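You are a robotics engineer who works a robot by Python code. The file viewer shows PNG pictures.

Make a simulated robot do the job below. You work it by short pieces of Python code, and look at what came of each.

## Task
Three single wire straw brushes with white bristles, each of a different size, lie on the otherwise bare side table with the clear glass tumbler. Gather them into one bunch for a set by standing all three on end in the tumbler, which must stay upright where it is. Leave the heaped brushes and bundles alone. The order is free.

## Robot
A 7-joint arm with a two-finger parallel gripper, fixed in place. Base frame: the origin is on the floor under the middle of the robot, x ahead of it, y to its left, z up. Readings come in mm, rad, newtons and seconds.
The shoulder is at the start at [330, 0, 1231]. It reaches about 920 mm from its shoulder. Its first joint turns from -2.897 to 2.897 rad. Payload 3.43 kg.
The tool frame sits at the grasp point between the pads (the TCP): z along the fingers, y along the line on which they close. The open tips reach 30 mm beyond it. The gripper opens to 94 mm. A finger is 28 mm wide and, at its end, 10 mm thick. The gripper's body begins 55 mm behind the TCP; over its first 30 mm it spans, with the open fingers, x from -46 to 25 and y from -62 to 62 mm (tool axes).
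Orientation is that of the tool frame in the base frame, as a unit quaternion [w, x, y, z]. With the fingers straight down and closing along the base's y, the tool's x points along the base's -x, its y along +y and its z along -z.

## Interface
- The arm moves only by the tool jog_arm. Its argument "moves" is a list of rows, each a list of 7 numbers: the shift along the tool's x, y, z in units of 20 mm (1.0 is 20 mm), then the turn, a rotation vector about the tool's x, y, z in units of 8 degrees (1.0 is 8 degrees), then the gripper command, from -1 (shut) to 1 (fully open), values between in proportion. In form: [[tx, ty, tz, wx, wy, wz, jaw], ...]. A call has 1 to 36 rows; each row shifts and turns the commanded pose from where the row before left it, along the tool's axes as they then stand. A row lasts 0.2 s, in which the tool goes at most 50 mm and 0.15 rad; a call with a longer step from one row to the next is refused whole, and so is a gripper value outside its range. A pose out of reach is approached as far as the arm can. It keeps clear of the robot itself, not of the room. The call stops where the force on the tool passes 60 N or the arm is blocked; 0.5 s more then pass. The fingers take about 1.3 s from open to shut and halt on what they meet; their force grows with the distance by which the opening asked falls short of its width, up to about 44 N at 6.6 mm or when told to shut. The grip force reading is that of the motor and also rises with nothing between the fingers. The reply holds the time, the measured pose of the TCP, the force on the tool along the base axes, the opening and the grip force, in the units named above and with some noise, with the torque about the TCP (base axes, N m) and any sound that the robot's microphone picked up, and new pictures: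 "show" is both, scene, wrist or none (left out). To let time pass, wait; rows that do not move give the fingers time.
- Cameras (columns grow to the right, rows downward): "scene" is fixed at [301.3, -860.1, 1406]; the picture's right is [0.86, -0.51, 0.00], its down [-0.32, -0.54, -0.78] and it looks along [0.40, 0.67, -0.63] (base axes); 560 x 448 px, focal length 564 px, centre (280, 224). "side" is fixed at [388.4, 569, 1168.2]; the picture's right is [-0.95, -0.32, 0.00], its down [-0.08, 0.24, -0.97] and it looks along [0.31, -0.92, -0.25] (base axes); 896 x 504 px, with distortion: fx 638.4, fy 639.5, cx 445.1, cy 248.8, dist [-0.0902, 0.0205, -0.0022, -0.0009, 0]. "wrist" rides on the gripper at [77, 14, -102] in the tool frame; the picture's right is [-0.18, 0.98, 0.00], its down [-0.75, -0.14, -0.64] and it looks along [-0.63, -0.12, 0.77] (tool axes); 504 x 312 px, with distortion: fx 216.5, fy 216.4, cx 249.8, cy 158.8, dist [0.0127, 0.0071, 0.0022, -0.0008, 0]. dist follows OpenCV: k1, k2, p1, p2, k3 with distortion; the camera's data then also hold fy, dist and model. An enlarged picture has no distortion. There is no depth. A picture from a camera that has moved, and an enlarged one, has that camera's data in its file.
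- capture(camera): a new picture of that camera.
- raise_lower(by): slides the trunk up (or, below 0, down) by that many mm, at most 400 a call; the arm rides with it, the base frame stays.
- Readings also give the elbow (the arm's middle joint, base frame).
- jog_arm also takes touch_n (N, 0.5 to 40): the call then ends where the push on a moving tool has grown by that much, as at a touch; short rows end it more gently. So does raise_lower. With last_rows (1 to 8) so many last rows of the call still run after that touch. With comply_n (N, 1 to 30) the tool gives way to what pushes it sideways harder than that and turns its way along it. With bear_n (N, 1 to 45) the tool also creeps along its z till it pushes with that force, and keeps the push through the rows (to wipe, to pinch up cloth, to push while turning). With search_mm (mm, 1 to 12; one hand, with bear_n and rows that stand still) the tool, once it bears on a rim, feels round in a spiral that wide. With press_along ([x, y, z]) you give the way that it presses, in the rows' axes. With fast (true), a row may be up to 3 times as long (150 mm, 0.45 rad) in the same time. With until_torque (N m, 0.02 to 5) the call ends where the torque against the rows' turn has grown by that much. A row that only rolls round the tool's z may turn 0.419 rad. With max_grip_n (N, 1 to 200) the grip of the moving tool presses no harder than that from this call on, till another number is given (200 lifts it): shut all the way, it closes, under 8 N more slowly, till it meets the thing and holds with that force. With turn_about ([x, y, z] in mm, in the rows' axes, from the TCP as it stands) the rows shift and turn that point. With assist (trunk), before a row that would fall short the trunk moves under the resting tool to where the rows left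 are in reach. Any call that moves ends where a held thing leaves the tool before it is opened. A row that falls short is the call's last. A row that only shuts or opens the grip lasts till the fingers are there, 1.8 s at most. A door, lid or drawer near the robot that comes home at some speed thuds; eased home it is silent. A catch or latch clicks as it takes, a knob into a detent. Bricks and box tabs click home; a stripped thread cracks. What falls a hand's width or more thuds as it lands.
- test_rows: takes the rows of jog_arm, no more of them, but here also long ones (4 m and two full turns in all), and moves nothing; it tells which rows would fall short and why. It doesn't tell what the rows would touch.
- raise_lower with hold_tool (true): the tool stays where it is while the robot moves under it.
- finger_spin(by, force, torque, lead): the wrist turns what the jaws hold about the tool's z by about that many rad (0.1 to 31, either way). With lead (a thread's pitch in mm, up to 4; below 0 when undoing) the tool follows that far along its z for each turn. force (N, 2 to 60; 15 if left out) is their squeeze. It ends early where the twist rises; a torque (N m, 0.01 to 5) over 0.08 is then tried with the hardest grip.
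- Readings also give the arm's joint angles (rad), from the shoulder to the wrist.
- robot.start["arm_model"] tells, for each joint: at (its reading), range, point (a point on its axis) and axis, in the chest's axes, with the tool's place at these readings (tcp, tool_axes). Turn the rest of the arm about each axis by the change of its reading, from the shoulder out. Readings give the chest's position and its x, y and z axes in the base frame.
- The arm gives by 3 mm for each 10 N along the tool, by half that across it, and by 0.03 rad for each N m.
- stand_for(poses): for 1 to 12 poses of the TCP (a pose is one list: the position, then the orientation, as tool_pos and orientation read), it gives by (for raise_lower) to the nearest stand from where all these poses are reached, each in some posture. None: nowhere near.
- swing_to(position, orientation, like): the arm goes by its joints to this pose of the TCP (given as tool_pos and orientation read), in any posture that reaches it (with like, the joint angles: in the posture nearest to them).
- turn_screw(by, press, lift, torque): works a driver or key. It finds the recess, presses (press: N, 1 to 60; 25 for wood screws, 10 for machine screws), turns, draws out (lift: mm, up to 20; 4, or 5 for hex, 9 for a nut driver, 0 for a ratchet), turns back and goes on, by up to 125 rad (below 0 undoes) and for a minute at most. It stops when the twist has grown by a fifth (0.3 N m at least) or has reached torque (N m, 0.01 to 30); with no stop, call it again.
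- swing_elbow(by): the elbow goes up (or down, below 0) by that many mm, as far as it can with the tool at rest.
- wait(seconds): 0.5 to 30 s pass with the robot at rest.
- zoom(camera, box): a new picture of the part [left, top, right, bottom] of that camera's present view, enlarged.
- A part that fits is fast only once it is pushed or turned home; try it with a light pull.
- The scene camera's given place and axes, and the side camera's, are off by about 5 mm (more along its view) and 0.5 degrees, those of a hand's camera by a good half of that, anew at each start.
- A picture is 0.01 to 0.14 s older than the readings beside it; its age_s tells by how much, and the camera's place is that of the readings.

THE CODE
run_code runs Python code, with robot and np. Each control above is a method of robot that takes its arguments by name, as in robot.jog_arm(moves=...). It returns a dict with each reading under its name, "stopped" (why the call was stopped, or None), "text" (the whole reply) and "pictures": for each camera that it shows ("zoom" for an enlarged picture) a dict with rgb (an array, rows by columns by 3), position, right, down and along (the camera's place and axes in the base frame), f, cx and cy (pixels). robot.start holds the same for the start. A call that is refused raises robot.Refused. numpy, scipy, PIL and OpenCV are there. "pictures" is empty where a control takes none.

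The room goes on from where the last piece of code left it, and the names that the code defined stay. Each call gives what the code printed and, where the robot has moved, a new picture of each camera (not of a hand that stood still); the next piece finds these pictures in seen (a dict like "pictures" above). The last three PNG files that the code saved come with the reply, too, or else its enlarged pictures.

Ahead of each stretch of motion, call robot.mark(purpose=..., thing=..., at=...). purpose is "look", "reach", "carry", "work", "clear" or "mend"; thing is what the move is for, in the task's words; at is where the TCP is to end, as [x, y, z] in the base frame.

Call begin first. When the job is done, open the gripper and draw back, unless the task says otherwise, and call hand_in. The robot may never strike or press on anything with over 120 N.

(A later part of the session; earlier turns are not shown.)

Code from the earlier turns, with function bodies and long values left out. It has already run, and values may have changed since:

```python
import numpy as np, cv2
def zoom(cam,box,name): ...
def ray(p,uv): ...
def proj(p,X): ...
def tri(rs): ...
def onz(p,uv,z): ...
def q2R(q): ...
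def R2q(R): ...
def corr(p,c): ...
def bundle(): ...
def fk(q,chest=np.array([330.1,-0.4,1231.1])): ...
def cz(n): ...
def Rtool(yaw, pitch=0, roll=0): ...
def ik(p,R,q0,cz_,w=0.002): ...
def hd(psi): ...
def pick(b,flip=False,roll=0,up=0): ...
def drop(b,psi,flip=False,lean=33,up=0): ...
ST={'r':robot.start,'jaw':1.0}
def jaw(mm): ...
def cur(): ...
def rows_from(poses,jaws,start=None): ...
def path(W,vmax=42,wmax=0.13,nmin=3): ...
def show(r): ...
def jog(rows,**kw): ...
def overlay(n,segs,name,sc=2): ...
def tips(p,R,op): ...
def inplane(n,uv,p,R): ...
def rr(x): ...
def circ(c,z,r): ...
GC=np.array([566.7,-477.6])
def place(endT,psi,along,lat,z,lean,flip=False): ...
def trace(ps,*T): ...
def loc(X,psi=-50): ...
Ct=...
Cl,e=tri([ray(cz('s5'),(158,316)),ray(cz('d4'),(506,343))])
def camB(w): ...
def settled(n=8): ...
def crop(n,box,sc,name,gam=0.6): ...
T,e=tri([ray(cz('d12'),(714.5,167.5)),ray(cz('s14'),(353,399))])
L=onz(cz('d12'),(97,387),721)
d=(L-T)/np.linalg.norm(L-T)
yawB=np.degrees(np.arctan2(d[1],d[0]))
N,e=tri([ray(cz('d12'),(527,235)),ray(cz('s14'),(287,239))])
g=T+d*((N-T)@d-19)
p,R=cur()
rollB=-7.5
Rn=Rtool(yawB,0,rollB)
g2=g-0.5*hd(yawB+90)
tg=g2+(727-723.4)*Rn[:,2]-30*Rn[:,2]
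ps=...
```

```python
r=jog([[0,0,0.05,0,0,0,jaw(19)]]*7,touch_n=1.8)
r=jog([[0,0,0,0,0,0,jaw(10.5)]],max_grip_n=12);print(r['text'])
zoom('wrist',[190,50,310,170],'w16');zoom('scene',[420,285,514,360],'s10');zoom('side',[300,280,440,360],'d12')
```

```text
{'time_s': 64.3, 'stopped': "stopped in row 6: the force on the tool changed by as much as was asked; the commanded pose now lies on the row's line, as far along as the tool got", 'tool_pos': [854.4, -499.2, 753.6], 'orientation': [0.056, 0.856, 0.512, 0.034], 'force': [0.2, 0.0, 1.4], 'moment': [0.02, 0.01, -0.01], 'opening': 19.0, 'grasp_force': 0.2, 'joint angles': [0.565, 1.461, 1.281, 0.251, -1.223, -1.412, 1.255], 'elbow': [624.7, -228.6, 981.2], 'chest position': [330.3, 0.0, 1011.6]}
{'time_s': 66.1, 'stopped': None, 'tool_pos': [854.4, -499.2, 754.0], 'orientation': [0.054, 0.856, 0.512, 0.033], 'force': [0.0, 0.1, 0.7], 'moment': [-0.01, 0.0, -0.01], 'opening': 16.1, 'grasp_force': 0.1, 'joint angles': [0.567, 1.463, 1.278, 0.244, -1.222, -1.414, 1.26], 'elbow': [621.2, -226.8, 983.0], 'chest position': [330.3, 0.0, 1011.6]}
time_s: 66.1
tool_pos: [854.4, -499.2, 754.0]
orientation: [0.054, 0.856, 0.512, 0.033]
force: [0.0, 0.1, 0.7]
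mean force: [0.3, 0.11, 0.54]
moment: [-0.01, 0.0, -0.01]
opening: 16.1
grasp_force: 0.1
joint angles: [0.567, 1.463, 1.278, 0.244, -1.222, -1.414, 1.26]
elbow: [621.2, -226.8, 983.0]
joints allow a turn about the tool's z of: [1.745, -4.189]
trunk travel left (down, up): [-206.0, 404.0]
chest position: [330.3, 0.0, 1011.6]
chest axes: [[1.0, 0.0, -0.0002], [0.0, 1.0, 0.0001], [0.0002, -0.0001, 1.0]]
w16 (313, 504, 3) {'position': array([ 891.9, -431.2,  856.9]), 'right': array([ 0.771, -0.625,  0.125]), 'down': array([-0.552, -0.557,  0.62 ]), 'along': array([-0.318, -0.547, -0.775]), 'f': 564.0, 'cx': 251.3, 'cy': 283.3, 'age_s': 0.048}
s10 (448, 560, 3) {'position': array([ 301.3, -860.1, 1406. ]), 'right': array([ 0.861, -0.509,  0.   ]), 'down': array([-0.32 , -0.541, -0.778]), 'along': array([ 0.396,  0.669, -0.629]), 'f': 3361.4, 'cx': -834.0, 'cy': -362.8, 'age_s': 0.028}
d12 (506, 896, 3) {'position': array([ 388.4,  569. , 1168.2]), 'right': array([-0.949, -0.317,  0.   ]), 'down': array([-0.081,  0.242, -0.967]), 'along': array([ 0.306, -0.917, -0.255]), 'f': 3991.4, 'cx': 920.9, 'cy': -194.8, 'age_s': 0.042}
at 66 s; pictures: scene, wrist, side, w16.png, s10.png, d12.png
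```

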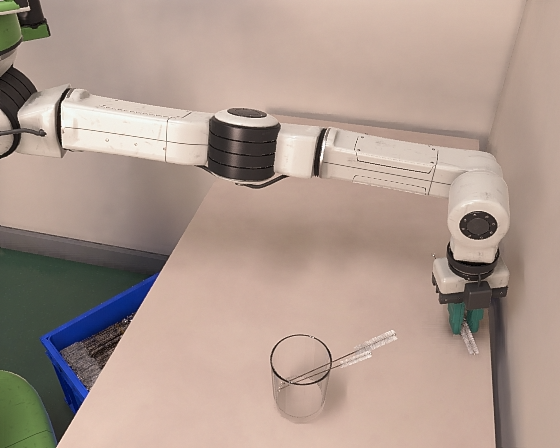

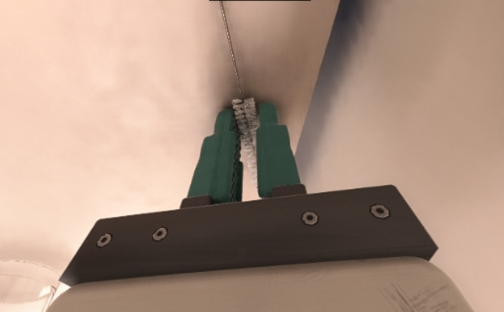

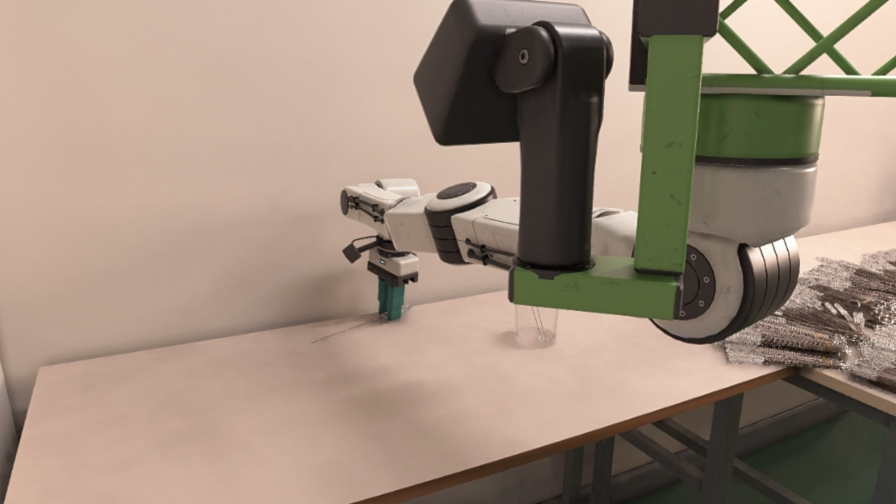

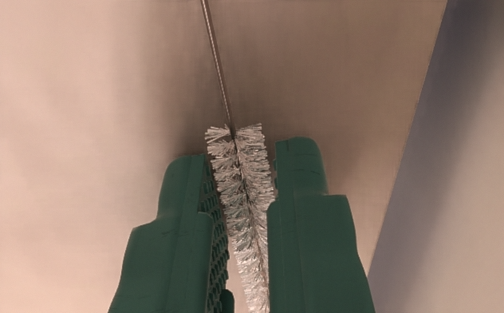

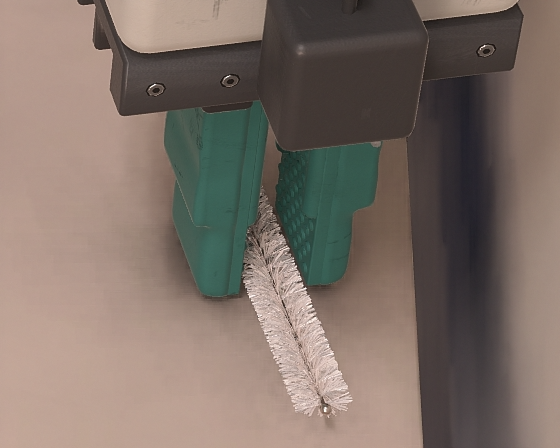

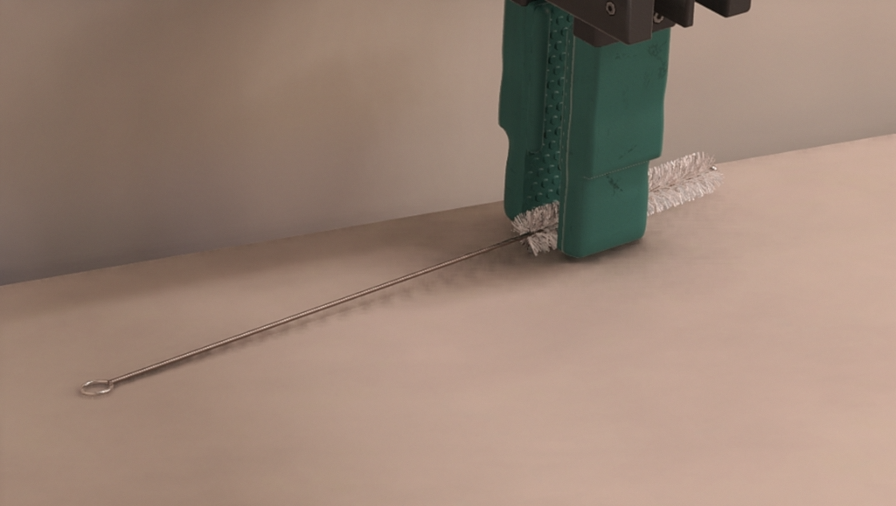

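```python
r=jog([[0,0,0,0,0,0,jaw(11)]],max_grip_n=200);print(r['text'])
zoom('wrist',[190,50,310,170],'w16');zoom('scene',[420,285,514,360],'s10');zoom('side',[300,280,440,360],'d12')
```

```text
{'time_s': 66.7, 'stopped': None, 'tool_pos': [854.5, -499.1, 754.0], 'orientation': [0.054, 0.856, 0.512, 0.033], 'force': [-0.3, 0.1, 0.5], 'moment': [0.02, -0.01, -0.01], 'opening': 13.0, 'grasp_force': 0.2, 'joint angles': [0.567, 1.463, 1.278, 0.244, -1.222, -1.414, 1.26], 'elbow': [621.2, -226.8, 983.0], 'chest position': [330.3, 0.0, 1011.6]}
time_s: 66.7
tool_pos: [854.5, -499.1, 754.0]
orientation: [0.054, 0.856, 0.512, 0.033]
force: [-0.3, 0.1, 0.5]
mean force: [-0.07, 0.2, 0.08]
moment: [0.02, -0.01, -0.01]
opening: 13.0
grasp_force: 0.2
joint angles: [0.567, 1.463, 1.278, 0.244, -1.222, -1.414, 1.26]
elbow: [621.2, -226.8, 983.0]
joints allow a turn about the tool's z of: [1.745, -4.189]
trunk travel left (down, up): [-206.0, 404.0]
chest position: [330.3, 0.0, 1011.6]
chest axes: [[1.0, 0.0, -0.0002], [0.0, 1.0, 0.0001], [0.0002, -0.0001, 1.0]]
w16 (313, 504, 3) {'position': array([ 892. , -431.1,  856.9]), 'right': array([ 0.771, -0.625,  0.125]), 'down': array([-0.552, -0.558,  0.62 ]), 'along': array([-0.318, -0.547, -0.775]), 'f': 564.0, 'cx': 251.3, 'cy': 283.3, 'age_s': 0.048}
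s10 (448, 560, 3) {'position': array([ 301.3, -860.1, 1406. ]), 'right': array([ 0.861, -0.509,  0.   ]), 'down': array([-0.32 , -0.541, -0.778]), 'along': array([ 0.396,  0.669, -0.629]), 'f': 3361.4, 'cx': -834.0, 'cy': -362.8, 'age_s': 0.028}
d12 (506, 896, 3) {'position': array([ 388.4,  569. , 1168.2]), 'right': array([-0.949, -0.317,  0.   ]), 'down': array([-0.081,  0.242, -0.967]), 'along': array([ 0.306, -0.917, -0.255]), 'f': 3991.4, 'cx': 920.9, 'cy': -194.8, 'age_s': 0.043}
at 67 s; pictures: scene, wrist, side, w16.png, s10.png, d12.png
```

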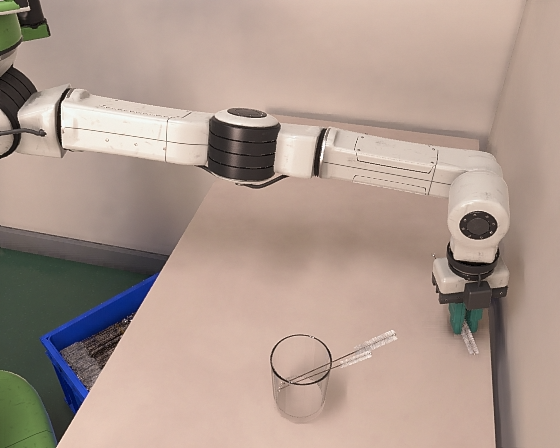

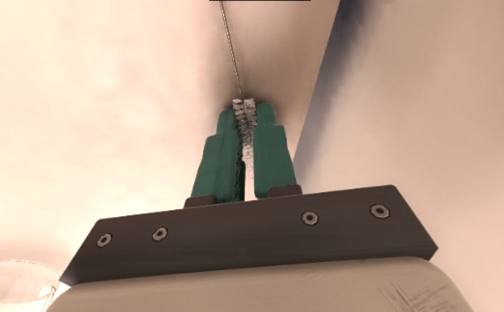

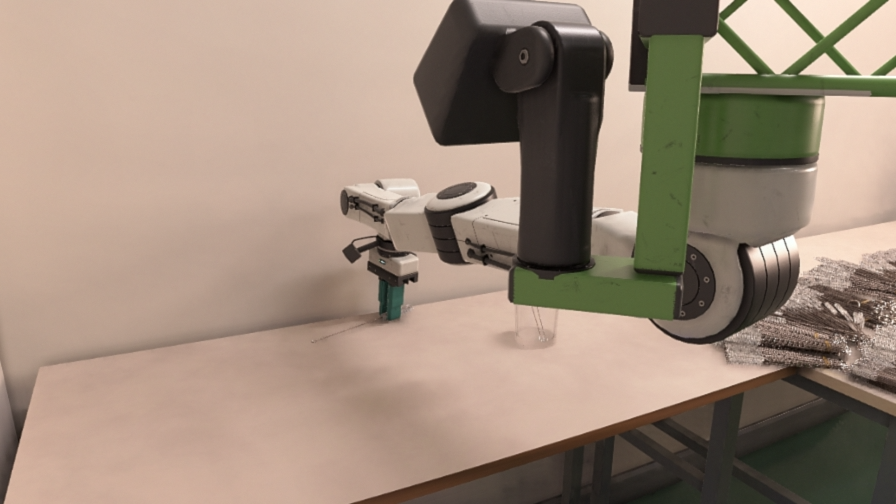

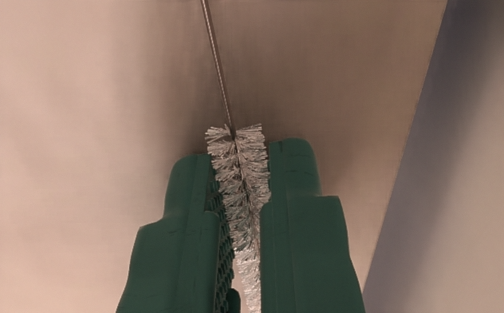

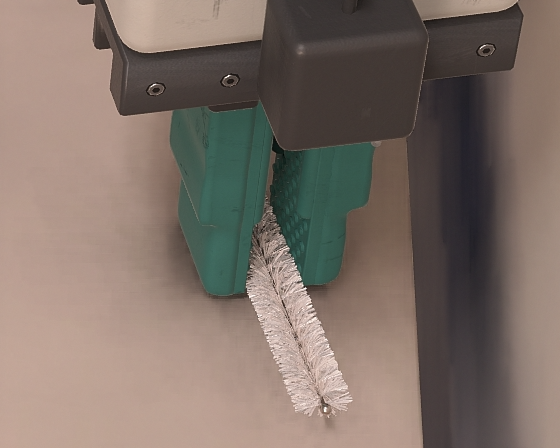

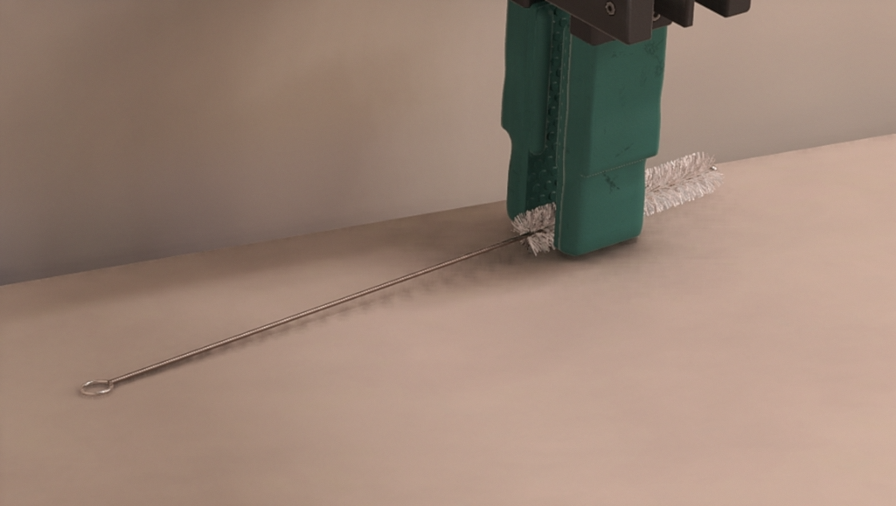

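```python
r=jog([[0,0,0,0,0,0,jaw(9.5)]]*4);print(r['text'])
zoom('wrist',[190,50,310,170],'w16');zoom('scene',[420,285,514,360],'s10');zoom('side',[300,280,440,360],'d12')
```

```text
{'time_s': 68.3, 'stopped': None, 'tool_pos': [854.3, -498.9, 753.8], 'orientation': [0.055, 0.856, 0.513, 0.033], 'force': [1.4, -1.5, 3.0], 'moment': [0.0, -0.02, 0.0], 'opening': 10.3, 'grasp_force': 18.1, 'joint angles': [0.562, 1.461, 1.279, 0.255, -1.222, -1.414, 1.253], 'elbow': [624.2, -228.3, 982.0], 'chest position': [330.3, 0.1, 1011.7]}
time_s: 68.3
tool_pos: [854.3, -498.9, 753.8]
orientation: [0.055, 0.856, 0.513, 0.033]
force: [1.4, -1.5, 3.0]
mean force: [-0.01, 0.07, 1.26]
moment: [0.0, -0.02, 0.0]
opening: 10.3
grasp_force: 18.1
joint angles: [0.562, 1.461, 1.279, 0.255, -1.222, -1.414, 1.253]
elbow: [624.2, -228.3, 982.0]
joints allow a turn about the tool's z of: [1.745, -4.189]
trunk travel left (down, up): [-206.0, 404.0]
chest position: [330.3, 0.1, 1011.7]
chest axes: [[1.0, 0.0, -0.0002], [0.0, 1.0, 0.0], [0.0002, 0.0, 1.0]]
w16 (313, 504, 3) {'position': array([ 891.6, -430.8,  856.8]), 'right': array([ 0.771, -0.624,  0.126]), 'down': array([-0.552, -0.558,  0.619]), 'along': array([-0.317, -0.547, -0.775]), 'f': 564.0, 'cx': 251.3, 'cy': 283.3, 'age_s': 0.049}
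s10 (448, 560, 3) {'position': array([ 301.3, -860.1, 1406. ]), 'right': array([ 0.861, -0.509,  0.   ]), 'down': array([-0.32 , -0.541, -0.778]), 'along': array([ 0.396,  0.669, -0.629]), 'f': 3361.4, 'cx': -834.0, 'cy': -362.8, 'age_s': 0.029}
d12 (506, 896, 3) {'position': array([ 388.4,  569. , 1168.2]), 'right': array([-0.949, -0.317,  0.   ]), 'down': array([-0.081,  0.242, -0.967]), 'along': array([ 0.306, -0.917, -0.255]), 'f': 3991.4, 'cx': 920.9, 'cy': -194.8, 'age_s': 0.044}
at 68 s; pictures: scene, wrist, side, w16.png, s10.png, d12.png
```

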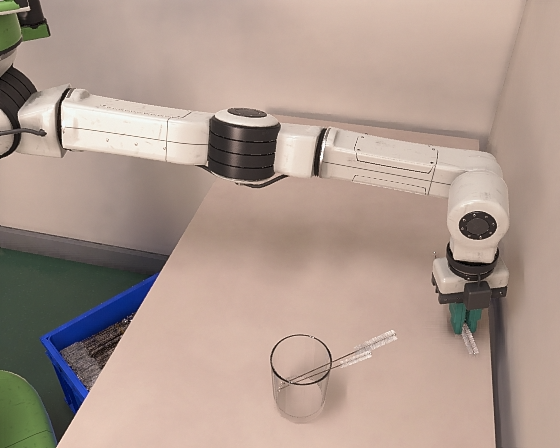

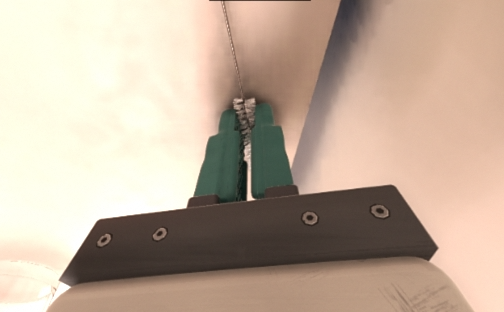

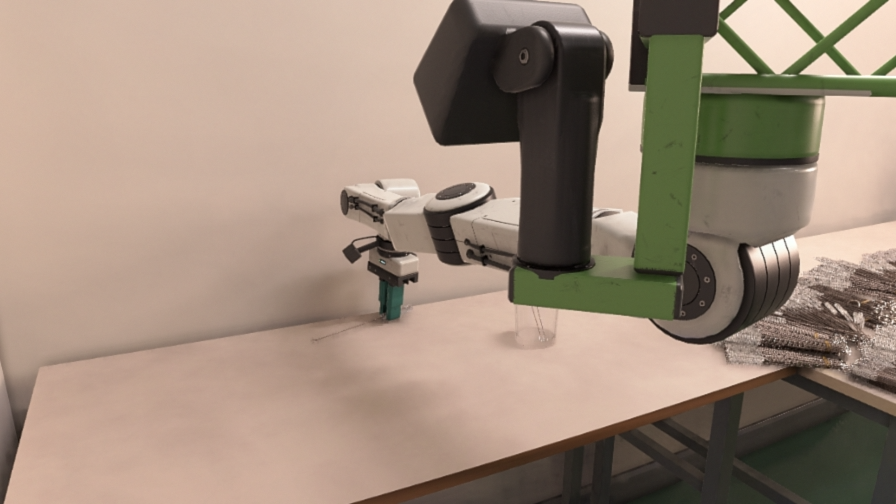

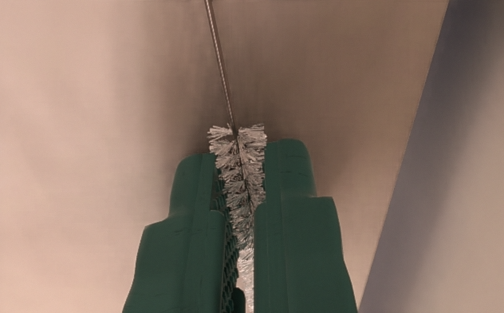

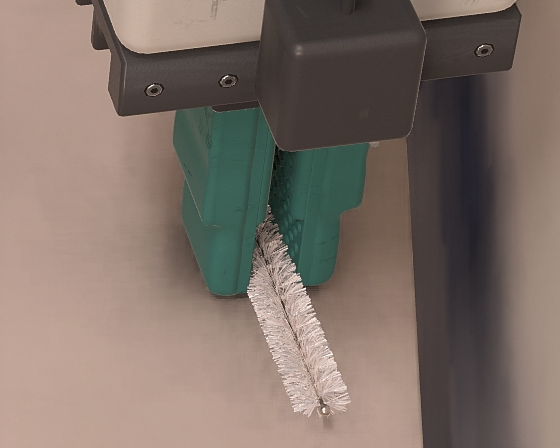

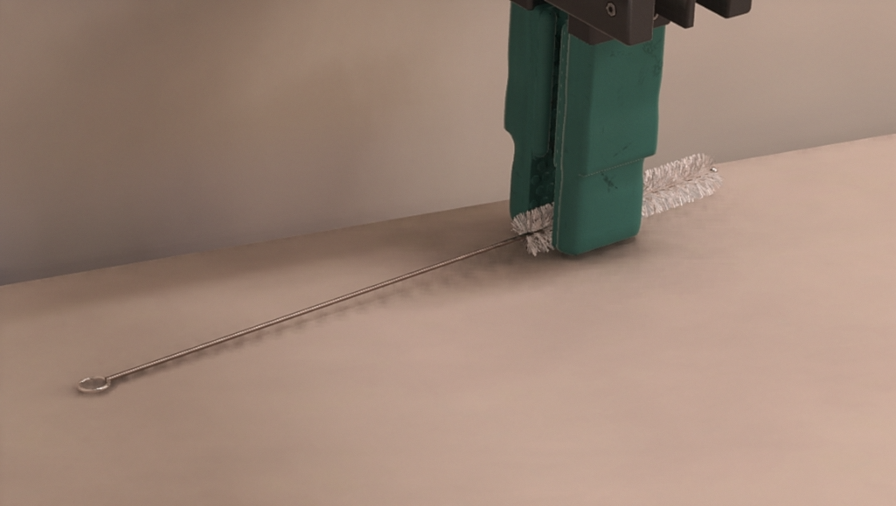

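```python
p,R=cur();JB=jaw(9.5)
zoom('side',[300,280,440,360],'d13')
w=robot.capture(camera='wrist')['pictures']['wrist']
robot.mark(purpose='carry',thing='large straw brush',at=[607.,-502.,900.])
ps=path([np.r_[p,61.9,0,-7.4],np.r_[p+[-5,3,16],61.9,0,-7.4],np.r_[p+[-45,25,60],68,-3,-5]],vmax=20)
r=jog(rows_from(ps,[JB]*len(ps)))
zoom('wrist',[190,50,310,170],'w21');zoom('scene',[370,200,520,350],'s15');zoom('side',[290,250,450,350],'d14')
```

```text
d13 (506, 896, 3) {'position': array([ 388.4,  569. , 1168.2]), 'right': array([-0.949, -0.317,  0.   ]), 'down': array([-0.081,  0.242, -0.967]), 'along': array([ 0.306, -0.917, -0.255]), 'f': 3991.4, 'cx': 920.9, 'cy': -194.8, 'age_s': 0.044}
{'time_s': 70.2, 'stopped': None, 'tool_pos': [809.2, -472.1, 810.9], 'orientation': [0.051, 0.827, 0.56, 0.004], 'force': [-0.3, -0.2, 0.1], 'moment': [0.0, 0.0, 0.0], 'opening': 10.3, 'grasp_force': 18.5, 'joint angles': [0.325, 1.459, 1.26, 0.805, -1.253, -1.611, 0.864], 'elbow': [671.1, -151.1, 982.0], 'chest position': [330.3, 0.0, 1011.6]}
w21 (313, 504, 3) {'position': array([ 845.4, -397.4,  909.8]), 'right': array([ 0.841, -0.533,  0.096]), 'down': array([-0.453, -0.595,  0.664]), 'along': array([-0.297, -0.602, -0.741]), 'f': 564.0, 'cx': 251.3, 'cy': 283.3, 'age_s': 0.05}
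s15 (448, 560, 3) {'position': array([ 301.3, -860.1, 1406. ]), 'right': array([ 0.861, -0.509,  0.   ]), 'down': array([-0.32 , -0.541, -0.778]), 'along': array([ 0.396,  0.669, -0.629]), 'f': 1685.2, 'cx': -212.8, 'cy': 71.7, 'age_s': 0.03}
d14 (506, 896, 3) {'position': array([ 388.4,  569. , 1168.2]), 'right': array([-0.949, -0.317,  0.   ]), 'down': array([-0.081,  0.242, -0.967]), 'along': array([ 0.306, -0.917, -0.255]), 'f': 3204.2, 'cx': 827.7, 'cy': -6.2, 'age_s': 0.045}
at 70 s; pictures: scene, wrist, side, w21.png, s15.png, d14.png
```

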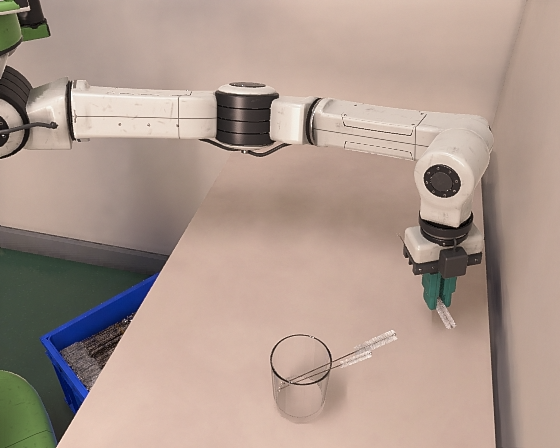

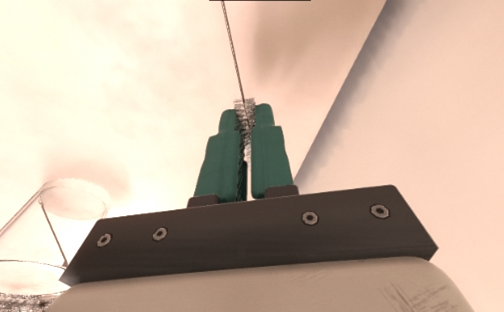

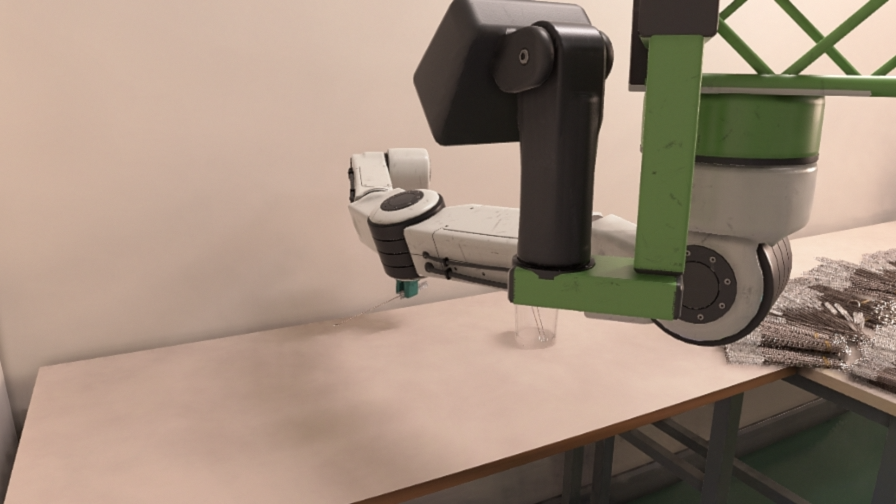

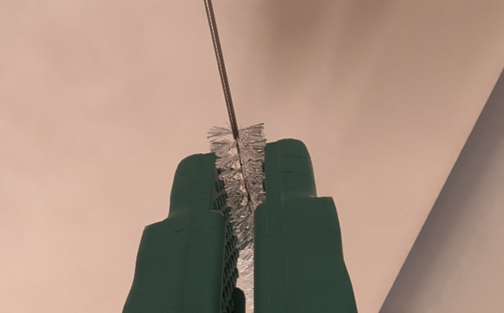

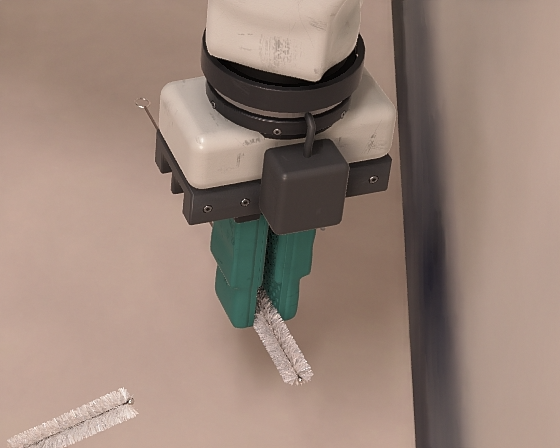

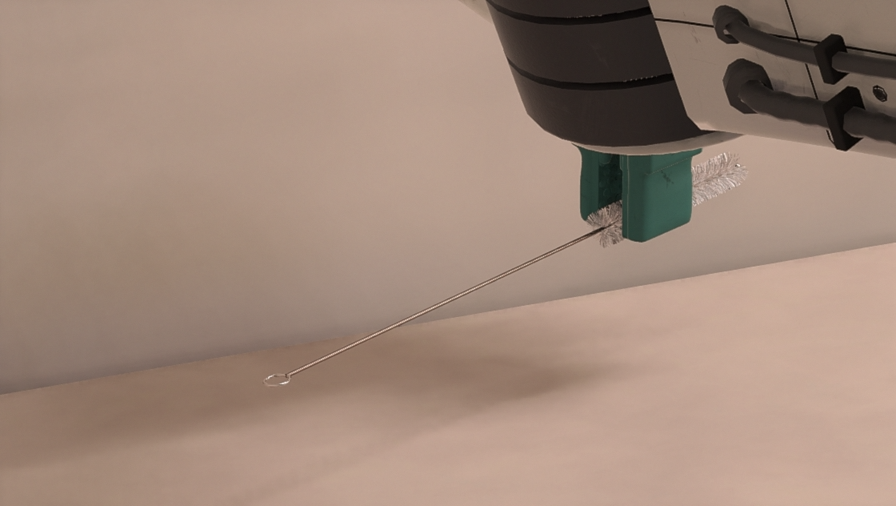

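```python
p,R=cur()
L,e=tri([ray(cz('d14'),(277,380)),ray(cz('s15'),(142.5,102.5))]);print(R.T@(L-p),e)
T,e=tri([ray(cz('d14'),(741,167)),ray(cz('s15'),(300,379))]);print(R.T@(T-p),e,np.linalg.norm(L-T))
lB=R.T@(L-p);tipB=R.T@(T-p);axB=(lB-tipB)/np.linalg.norm(lB-tipB);endB=lB+5.3*axB
y0=tipB[1]-tipB[0]*axB[1]/axB[0];endB[1]-=y0;tipB[1]-=y0;print(endB,tipB)
Al,e=tri([ray(cz('s8'),(143,309)),ray(cz('d6'),(480,346))]);print(loc(Al),e)
o,d_=ray(cz('s8'),(496,152.5));ts=np.linspace(600,800,4001);Xs=o+ts[:,None]*d_
An,e=tri([ray(cz('s8'),(372,207)),ray(cz('w14'),(245,190))]);print(loc(An),e)
At=Al+(An-Al)/np.linalg.norm(An-Al)*213;print(loc(At),proj(cz('s8'),At))
def seg(a,b,n=40): return a+np.linspace(0,1,n)[:,None]*(b-a)
def box(x,y,z,n=7): return np.array(np.meshgrid(np.linspace(*x,n),np.linspace(*y,n),np.linspace(*z,n))).reshape(3,-1).T
from scipy.spatial import cKDTree
glass=np.vstack([circ(GC,z,34.3+(z-731)/81*4.7) for z in np.linspace(731,812,28)])
OB={'brushes':cKDTree(np.vstack([seg(Al,At,120),seg(Cl,Ct,120)])),'glass':cKDTree(glass)}
parts={'fing':box((-14,14),(-16,16),(-55,30)),'body':box((-46,25),(-62,62),(-130,-55)),'cam':box((55,105),(-10,38),(-140,-85)),'wire':seg(endB,endB-158*axB),'head':seg(endB-158*axB,tipB)}
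def clear(ps):
    for p,R in ps:
        print(np.round(p),loc(p+R@endB),{k:[int(o.query(v@R.T+p)[0].min()) for o in OB.values()] for k,v in parts.items()})
psiB=-47.5
wpre=place(endB,psiB,3,13.5,830,31,True);wdB=place(endB,psiB,-25,13.5,733,31,True)
w0=np.r_[p,68,-3,-5];wm=(w0+wpre)/2;wm[2]=975;wm[1]+=15
ps=path([w0,wm,wpre],vmax=30,wmax=0.11);clear(ps);print()
ps2=path([wpre,wdB],vmax=18);clear(ps2)
print(robot.test_rows(moves=rows_from(ps+ps2,[JB]*(len(ps)+len(ps2))))['text'])
```

```text
[171.486  -1.465  30.992] [array([-0.1, -0. , -0.1]), array([0.1, 0. , 0.1])]
[-57.182  -2.256  24.016] [array([-0.8, -0.1, -0.7]), array([0.8, 0.1, 0.7])] 228.7763003058637
[176.784   0.612  31.154] [-57.182  -0.198  24.016]
[-28.7   4.2 735.9] [array([0.2, 0. , 0.1]), array([-0.2, -0. , -0.1])]
[ 67.8   3.3 851.5] [array([-1.5,  0.1, -0.8]), array([ 1.5, -0.1,  0.8])]
[107.8   2.9 899.4] [[492.662 151.316]]
[ 806. -472.  820.] [ 67.3 340.2 776.4] {'fing': [169, 180], 'body': [114, 137], 'cam': [228, 232], 'wire': [221, 209], 'head': [178, 186]}
[ 799. -472.  837.] [ 57.2 329.6 787.6] {'fing': [162, 174], 'body': [109, 142], 'cam': [224, 231], 'wire': [209, 200], 'head': [165, 182]}
[ 788. -473.  864.] [ 42.6 312.2 804.2] {'fing': [152, 165], 'body': [103, 154], 'cam': [219, 232], 'wire': [191, 189], 'head': [147, 179]}
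[ 776. -473.  890.] [ 28.6 292.7 820.2] {'fing': [140, 161], 'body': [105, 167], 'cam': [217, 234], 'wire': [175, 181], 'head': [131, 178]}
[ 764. -474.  915.] [ 15.1 270.7 835.1] {'fing': [126, 160], 'body': [114, 179], 'cam': [216, 237], 'wire': [159, 176], 'head': [122, 176]}
[ 750. -476.  939.] [  2.8 246.4 847.5] {'fing': [114, 160], 'body': [127, 188], 'cam': [215, 239], 'wire': [145, 173], 'head': [119, 175]}
[ 737. -477.  957.] [ -7.3 221.4 855.6] {'fing': [107, 161], 'body': [141, 195], 'cam': [214, 238], 'wire': [135, 165], 'head': [119, 174]}
[ 723. -479.  970.] [-15.3 196.1 858.4] {'fing': [103, 162], 'body': [149, 199], 'cam': [212, 229], 'wire': [125, 152], 'head': [118, 173]}
[ 710. -481.  977.] [-21.  170.8 855.8] {'fing': [98, 160], 'body': [152, 199], 'cam': [206, 217], 'wire': [116, 133], 'head': [113, 169]}
[ 696. -484.  983.] [-23.9 145.2 852. ] {'fing': [92, 159], 'body': [152, 198], 'cam': [200, 203], 'wire': [107, 113], 'head': [106, 166]}
[ 683. -489.  987.] [-24.  119.5 848.3] {'fing': [85, 158], 'body': [151, 199], 'cam': [193, 190], 'wire': [98, 90], 'head': [98, 163]}
[ 669. -494.  991.] [-21.5  94.2 844.5] {'fing': [79, 159], 'body': [149, 199], 'cam': [187, 177], 'wire': [89, 66], 'head': [91, 162]}
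[ 656. -500.  994.] [-16.8  69.6 840.6] {'fing': [75, 161], 'body': [148, 199], 'cam': [181, 165], 'wire': [79, 43], 'head': [84, 161]}
[ 642. -507.  996.] [-10.2  46.1 836.5] {'fing': [73, 162], 'body': [147, 197], 'cam': [173, 155], 'wire': [65, 25], 'head': [79, 161]}
[ 632. -513.  997.] [ -4.2  29.4 833.4] {'fing': [73, 163], 'body': [146, 195], 'cam': [167, 147], 'wire': [50, 23], 'head': [76, 161]}
[ 625. -517.  998.] [  0.1  18.8 831.1] {'fing': [73, 164], 'body': [145, 193], 'cam': [163, 143], 'wire': [41, 27], 'head': [75, 161]}
[ 622. -519.  998.] [  2.4  13.6 830. ] {'fing': [74, 164], 'body': [145, 192], 'cam': [161, 140], 'wire': [37, 30], 'head': [75, 161]}

[ 621. -517.  993.] [  1.   13.6 825. ] {'fing': [69, 159], 'body': [142, 187], 'cam': [159, 136], 'wire': [35, 28], 'head': [71, 156]}
[ 619. -515.  983.] [ -1.9  13.4 815.1] {'fing': [61, 149], 'body': [138, 177], 'cam': [155, 126], 'wire': [31, 25], 'head': [64, 145]}
[ 616. -512.  968.] [ -6.2  13.2 800.2] {'fing': [51, 133], 'body': [132, 162], 'cam': [149, 113], 'wire': [25, 23], 'head': [54, 130]}
[ 613. -509.  953.] [-10.5  13.1 785.2] {'fing': [43, 118], 'body': [125, 147], 'cam': [143, 100], 'wire': [19, 20], 'head': [48, 114]}
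[ 610. -506.  938.] [-14.8  12.9 770.3] {'fing': [37, 102], 'body': [119, 132], 'cam': [136, 88], 'wire': [14, 16], 'head': [42, 99]}
[ 607. -503.  923.] [-19.1  12.7 755.4] {'fing': [31, 87], 'body': [113, 117], 'cam': [130, 77], 'wire': [10, 12], 'head': [36, 83]}
[ 605. -500.  912.] [-22.3  12.5 744.2] {'fing': [26, 75], 'body': [108, 106], 'cam': [125, 70], 'wire': [8, 9], 'head': [31, 72]}
[ 604. -499.  904.] [-24.5  12.4 736.7] {'fing': [23, 67], 'body': [105, 99], 'cam': [122, 66], 'wire': [8, 7], 'head': [29, 64]}
[ 603. -498.  901.] [-25.6  12.4 733. ] {'fing': [21, 64], 'body': [103, 95], 'cam': [121, 64], 'wire': [8, 6], 'head': [27, 60]}
every row is in reach
at 70 s; pictures: scene, wrist, side
```

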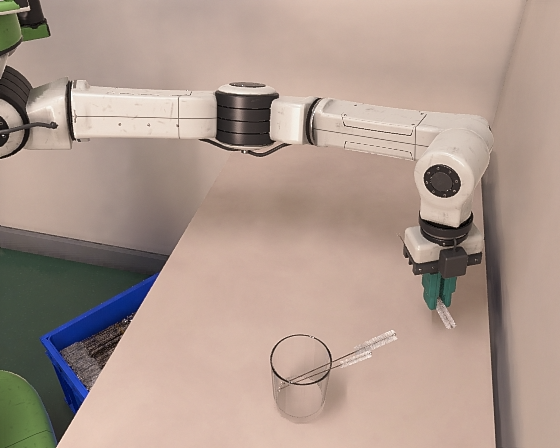

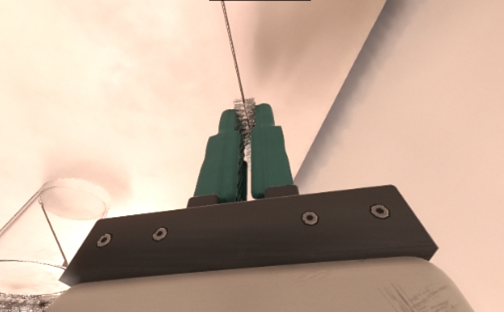

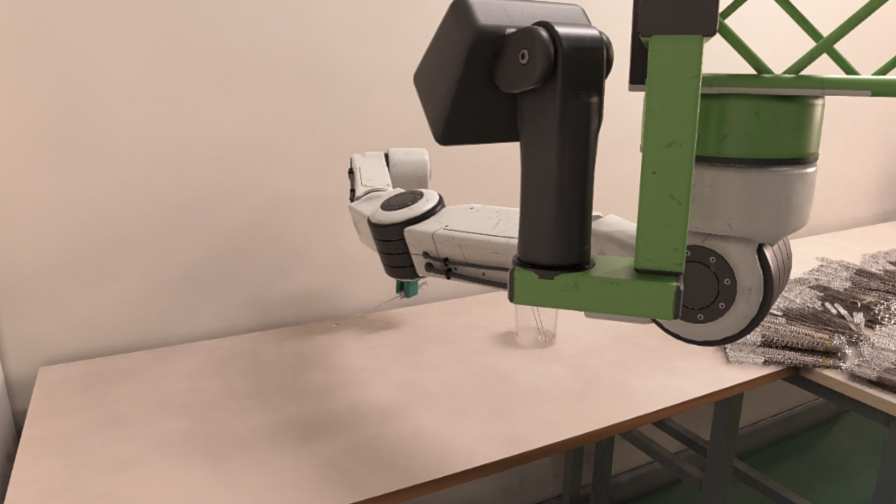

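```python
p,R=cur()
wpre=place(endB,psiB,0,13.5,830,33,True);wdB=place(endB,psiB,-25.5,13.5,732.5,33,True)
w0=np.r_[p,68,-3,-5];wm=(w0+wpre)/2;wm[2]=975;wm[1]+=15
ps=path([w0,wm,wpre],vmax=30,wmax=0.11)
robot.mark(purpose='carry',thing='large straw brush',at=[float(v) for v in wdB[:3]])
r=jog(rows_from(ps,[JB]*len(ps)));print(wpre)
zoom('scene',[215,200,455,430],'s16');zoom('wrist',[130,0,350,170],'w22')
p,R=cur();print(proj(cz('s16'),[p+R@endB,p+R@tipB]),loc(p+R@endB))
```

```text
{'time_s': 73.9, 'stopped': None, 'tool_pos': [623.8, -519.2, 995.5], 'orientation': [0.437, 0.354, 0.803, -0.196], 'force': [-0.7, -0.6, -0.2], 'moment': [0.01, -0.01, 0.04], 'opening': 10.3, 'grasp_force': 18.6, 'joint angles': [0.25, 1.529, 1.127, 1.885, -0.723, -1.604, -1.075], 'elbow': [681.5, -124.1, 1012.8], 'chest position': [330.2, 0.0, 1012.0]}
[ 623.599 -520.617  995.231  132.5    -57.       0.   ]
s16 (448, 560, 3) {'position': array([ 301.3, -860.1, 1406. ]), 'right': array([ 0.861, -0.509,  0.   ]), 'down': array([-0.32 , -0.541, -0.778]), 'along': array([ 0.396,  0.669, -0.629]), 'f': 1099.0, 'cx': 172.9, 'cy': 46.7, 'age_s': 0.032}
w22 (313, 504, 3) {'position': array([ 548.5, -415.4,  985.9]), 'right': array([0.795, 0.588, 0.151]), 'down': array([-0.189,  0.004,  0.982]), 'along': array([ 0.577, -0.809,  0.115]), 'f': 399.8, 'cx': 269.4, 'cy': 291.8, 'age_s': 0.052}
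[[219.452 275.064]
 [455.996  78.538]] [ -0.8  14.  830. ]
at 74 s; pictures: scene, wrist, side, s16.png, w22.png
```

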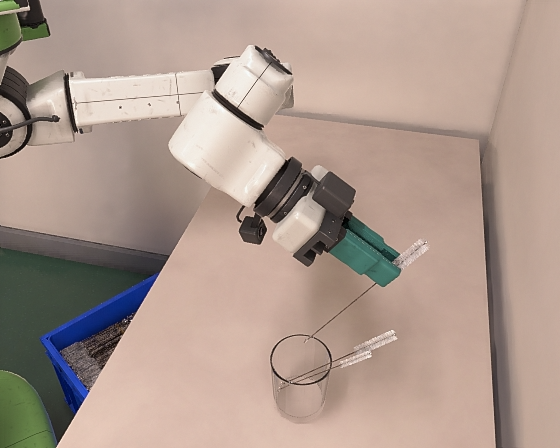

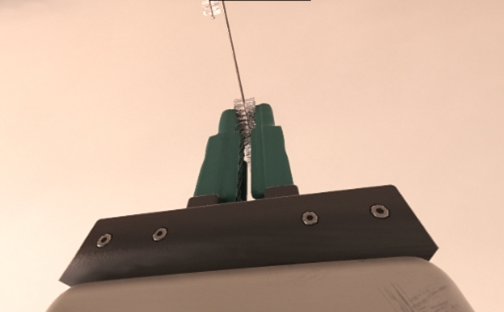

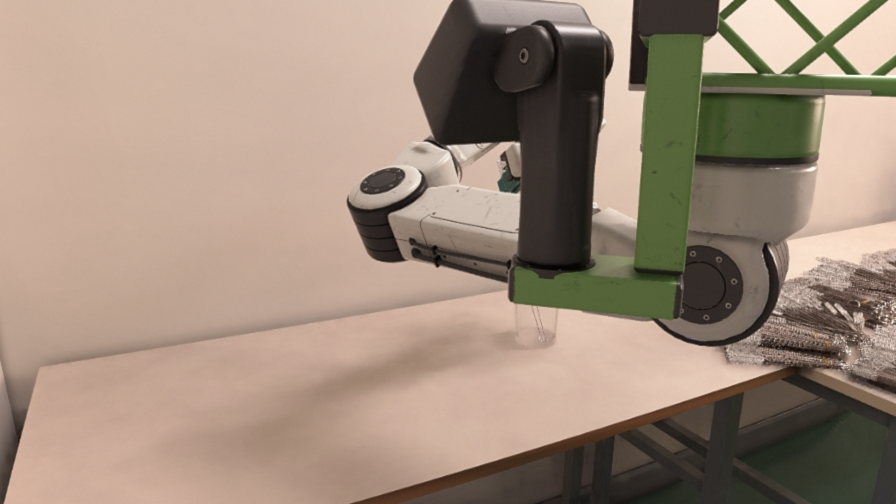

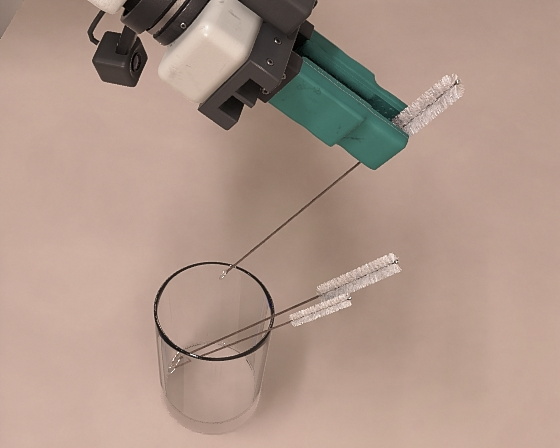

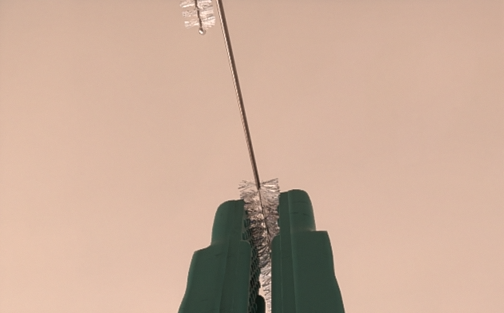

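```python
p,R=cur();p=(p+wpre[:3])/2
ps=path([np.r_[p,wpre[3:]],wdB+[0,0,0.5,0,0,0]],vmax=18)
r=jog(rows_from(ps,[JB]*len(ps),start=(p,Rtool(*wpre[3:]))));print(wdB)
p,R=cur();print(loc(p+R@endB))
zoom('scene',[245,270,425,430],'s17');zoom('side',[477,290,597,360],'d15');zoom('wrist',[130,0,350,170],'w23')
print(proj(cz('s17'),p+R@endB),proj(cz('d15'),p+R@endB))
```

```text
{'time_s': 76.0, 'stopped': None, 'tool_pos': [606.0, -501.2, 898.1], 'orientation': [0.437, 0.355, 0.803, -0.195], 'force': [0.9, -0.5, -0.4], 'moment': [-0.01, -0.01, 0.03], 'opening': 10.3, 'grasp_force': 18.1, 'joint angles': [0.201, 1.388, 1.283, 2.035, -0.564, -1.588, -1.182], 'elbow': [683.8, -107.1, 951.9], 'chest position': [329.5, -0.2, 1008.7]}
[ 606.371 -501.816  897.731  132.5    -57.       0.   ]
[-26.2  12.4 732.6]
s17 (448, 560, 3) {'position': array([ 301.3, -860.1, 1406. ]), 'right': array([ 0.861, -0.509,  0.   ]), 'down': array([-0.32 , -0.541, -0.778]), 'along': array([ 0.396,  0.669, -0.629]), 'f': 1579.9, 'cx': 126.0, 'cy': -128.8, 'age_s': 0.033}
d15 (506, 896, 3) {'position': array([ 388.4,  569. , 1168.2]), 'right': array([-0.949, -0.317,  0.   ]), 'down': array([-0.081,  0.242, -0.967]), 'along': array([ 0.306, -0.917, -0.255]), 'f': 4547.7, 'cx': -211.9, 'cy': -293.7, 'age_s': 0.048}
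w23 (313, 504, 3) {'position': array([ 530.5, -398.2,  888.4]), 'right': array([0.794, 0.589, 0.152]), 'down': array([-0.191,  0.004,  0.982]), 'along': array([ 0.577, -0.808,  0.116]), 'f': 399.8, 'cx': 269.4, 'cy': 291.8, 'age_s': 0.053}
[[137.399 314.499]] [[443.477 359.695]]
at 76 s; pictures: scene, wrist, side, s17.png, d15.png, w23.png
```

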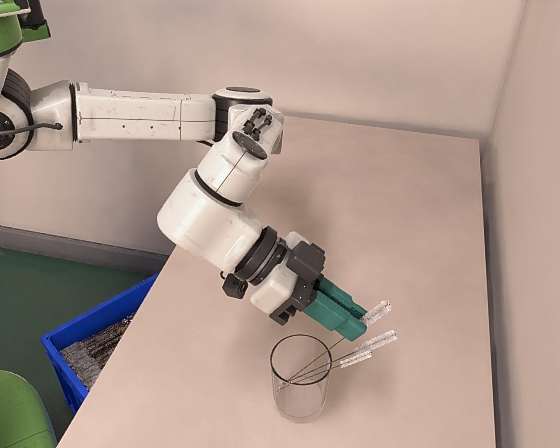

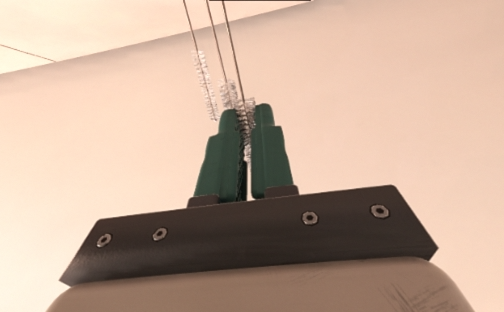

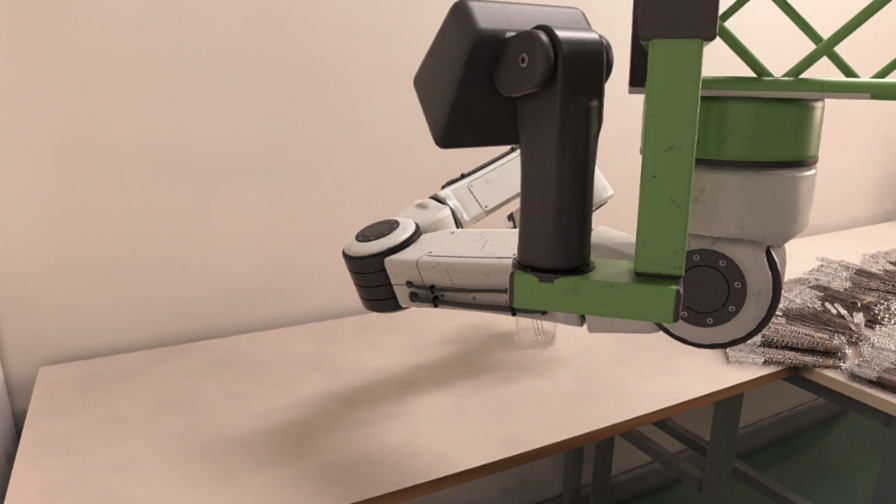

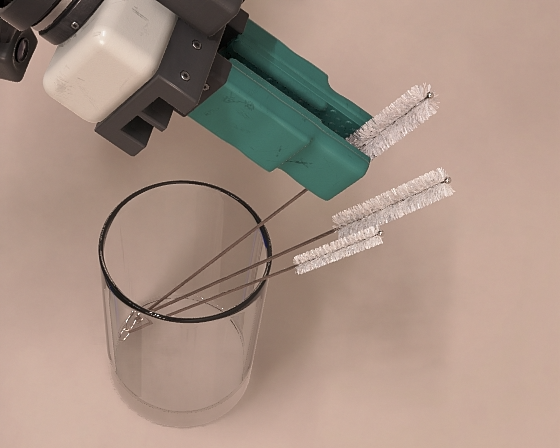

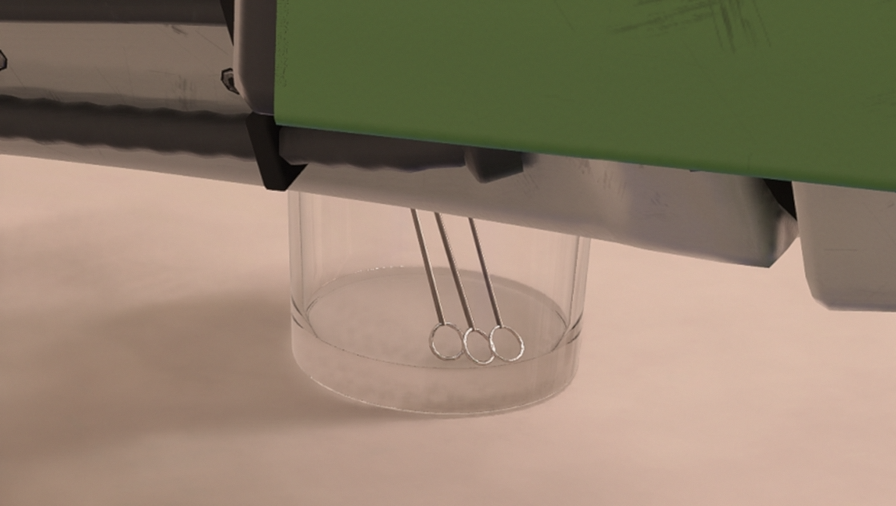

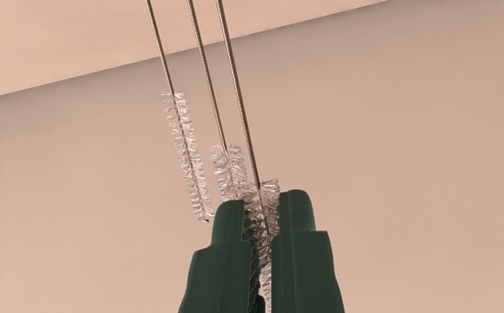

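```python
p,R=cur()
pend=p-70*R[:,2]+[0,0,70]+30*hd(40)
robot.mark(purpose='clear',thing='large straw brush',at=[float(v) for v in pend])
r=jog([[0,0,0,0,0,0,jaw(30)]])
zoom('scene',[245,270,425,430],'s17');zoom('side',[477,290,597,360],'d15')
```

```text
{'time_s': 77.0, 'stopped': None, 'tool_pos': [604.7, -502.6, 898.6], 'orientation': [0.438, 0.355, 0.803, -0.195], 'force': [0.0, -0.1, 0.2], 'moment': [-0.01, 0.02, -0.03], 'opening': 29.5, 'grasp_force': 0.0, 'joint angles': [0.201, 1.388, 1.283, 2.035, -0.565, -1.588, -1.182], 'elbow': [683.8, -106.2, 953.4], 'chest position': [329.5, -0.2, 1008.7]}
s17 (448, 560, 3) {'position': array([ 301.3, -860.1, 1406. ]), 'right': array([ 0.861, -0.509,  0.   ]), 'down': array([-0.32 , -0.541, -0.778]), 'along': array([ 0.396,  0.669, -0.629]), 'f': 1579.9, 'cx': 126.0, 'cy': -128.8, 'age_s': 0.034}
d15 (506, 896, 3) {'position': array([ 388.4,  569. , 1168.2]), 'right': array([-0.949, -0.317,  0.   ]), 'down': array([-0.081,  0.242, -0.967]), 'along': array([ 0.306, -0.917, -0.255]), 'f': 4547.7, 'cx': -211.9, 'cy': -293.7, 'age_s': 0.049}
at 77 s; pictures: scene, wrist, side, s17.png, d15.png
```

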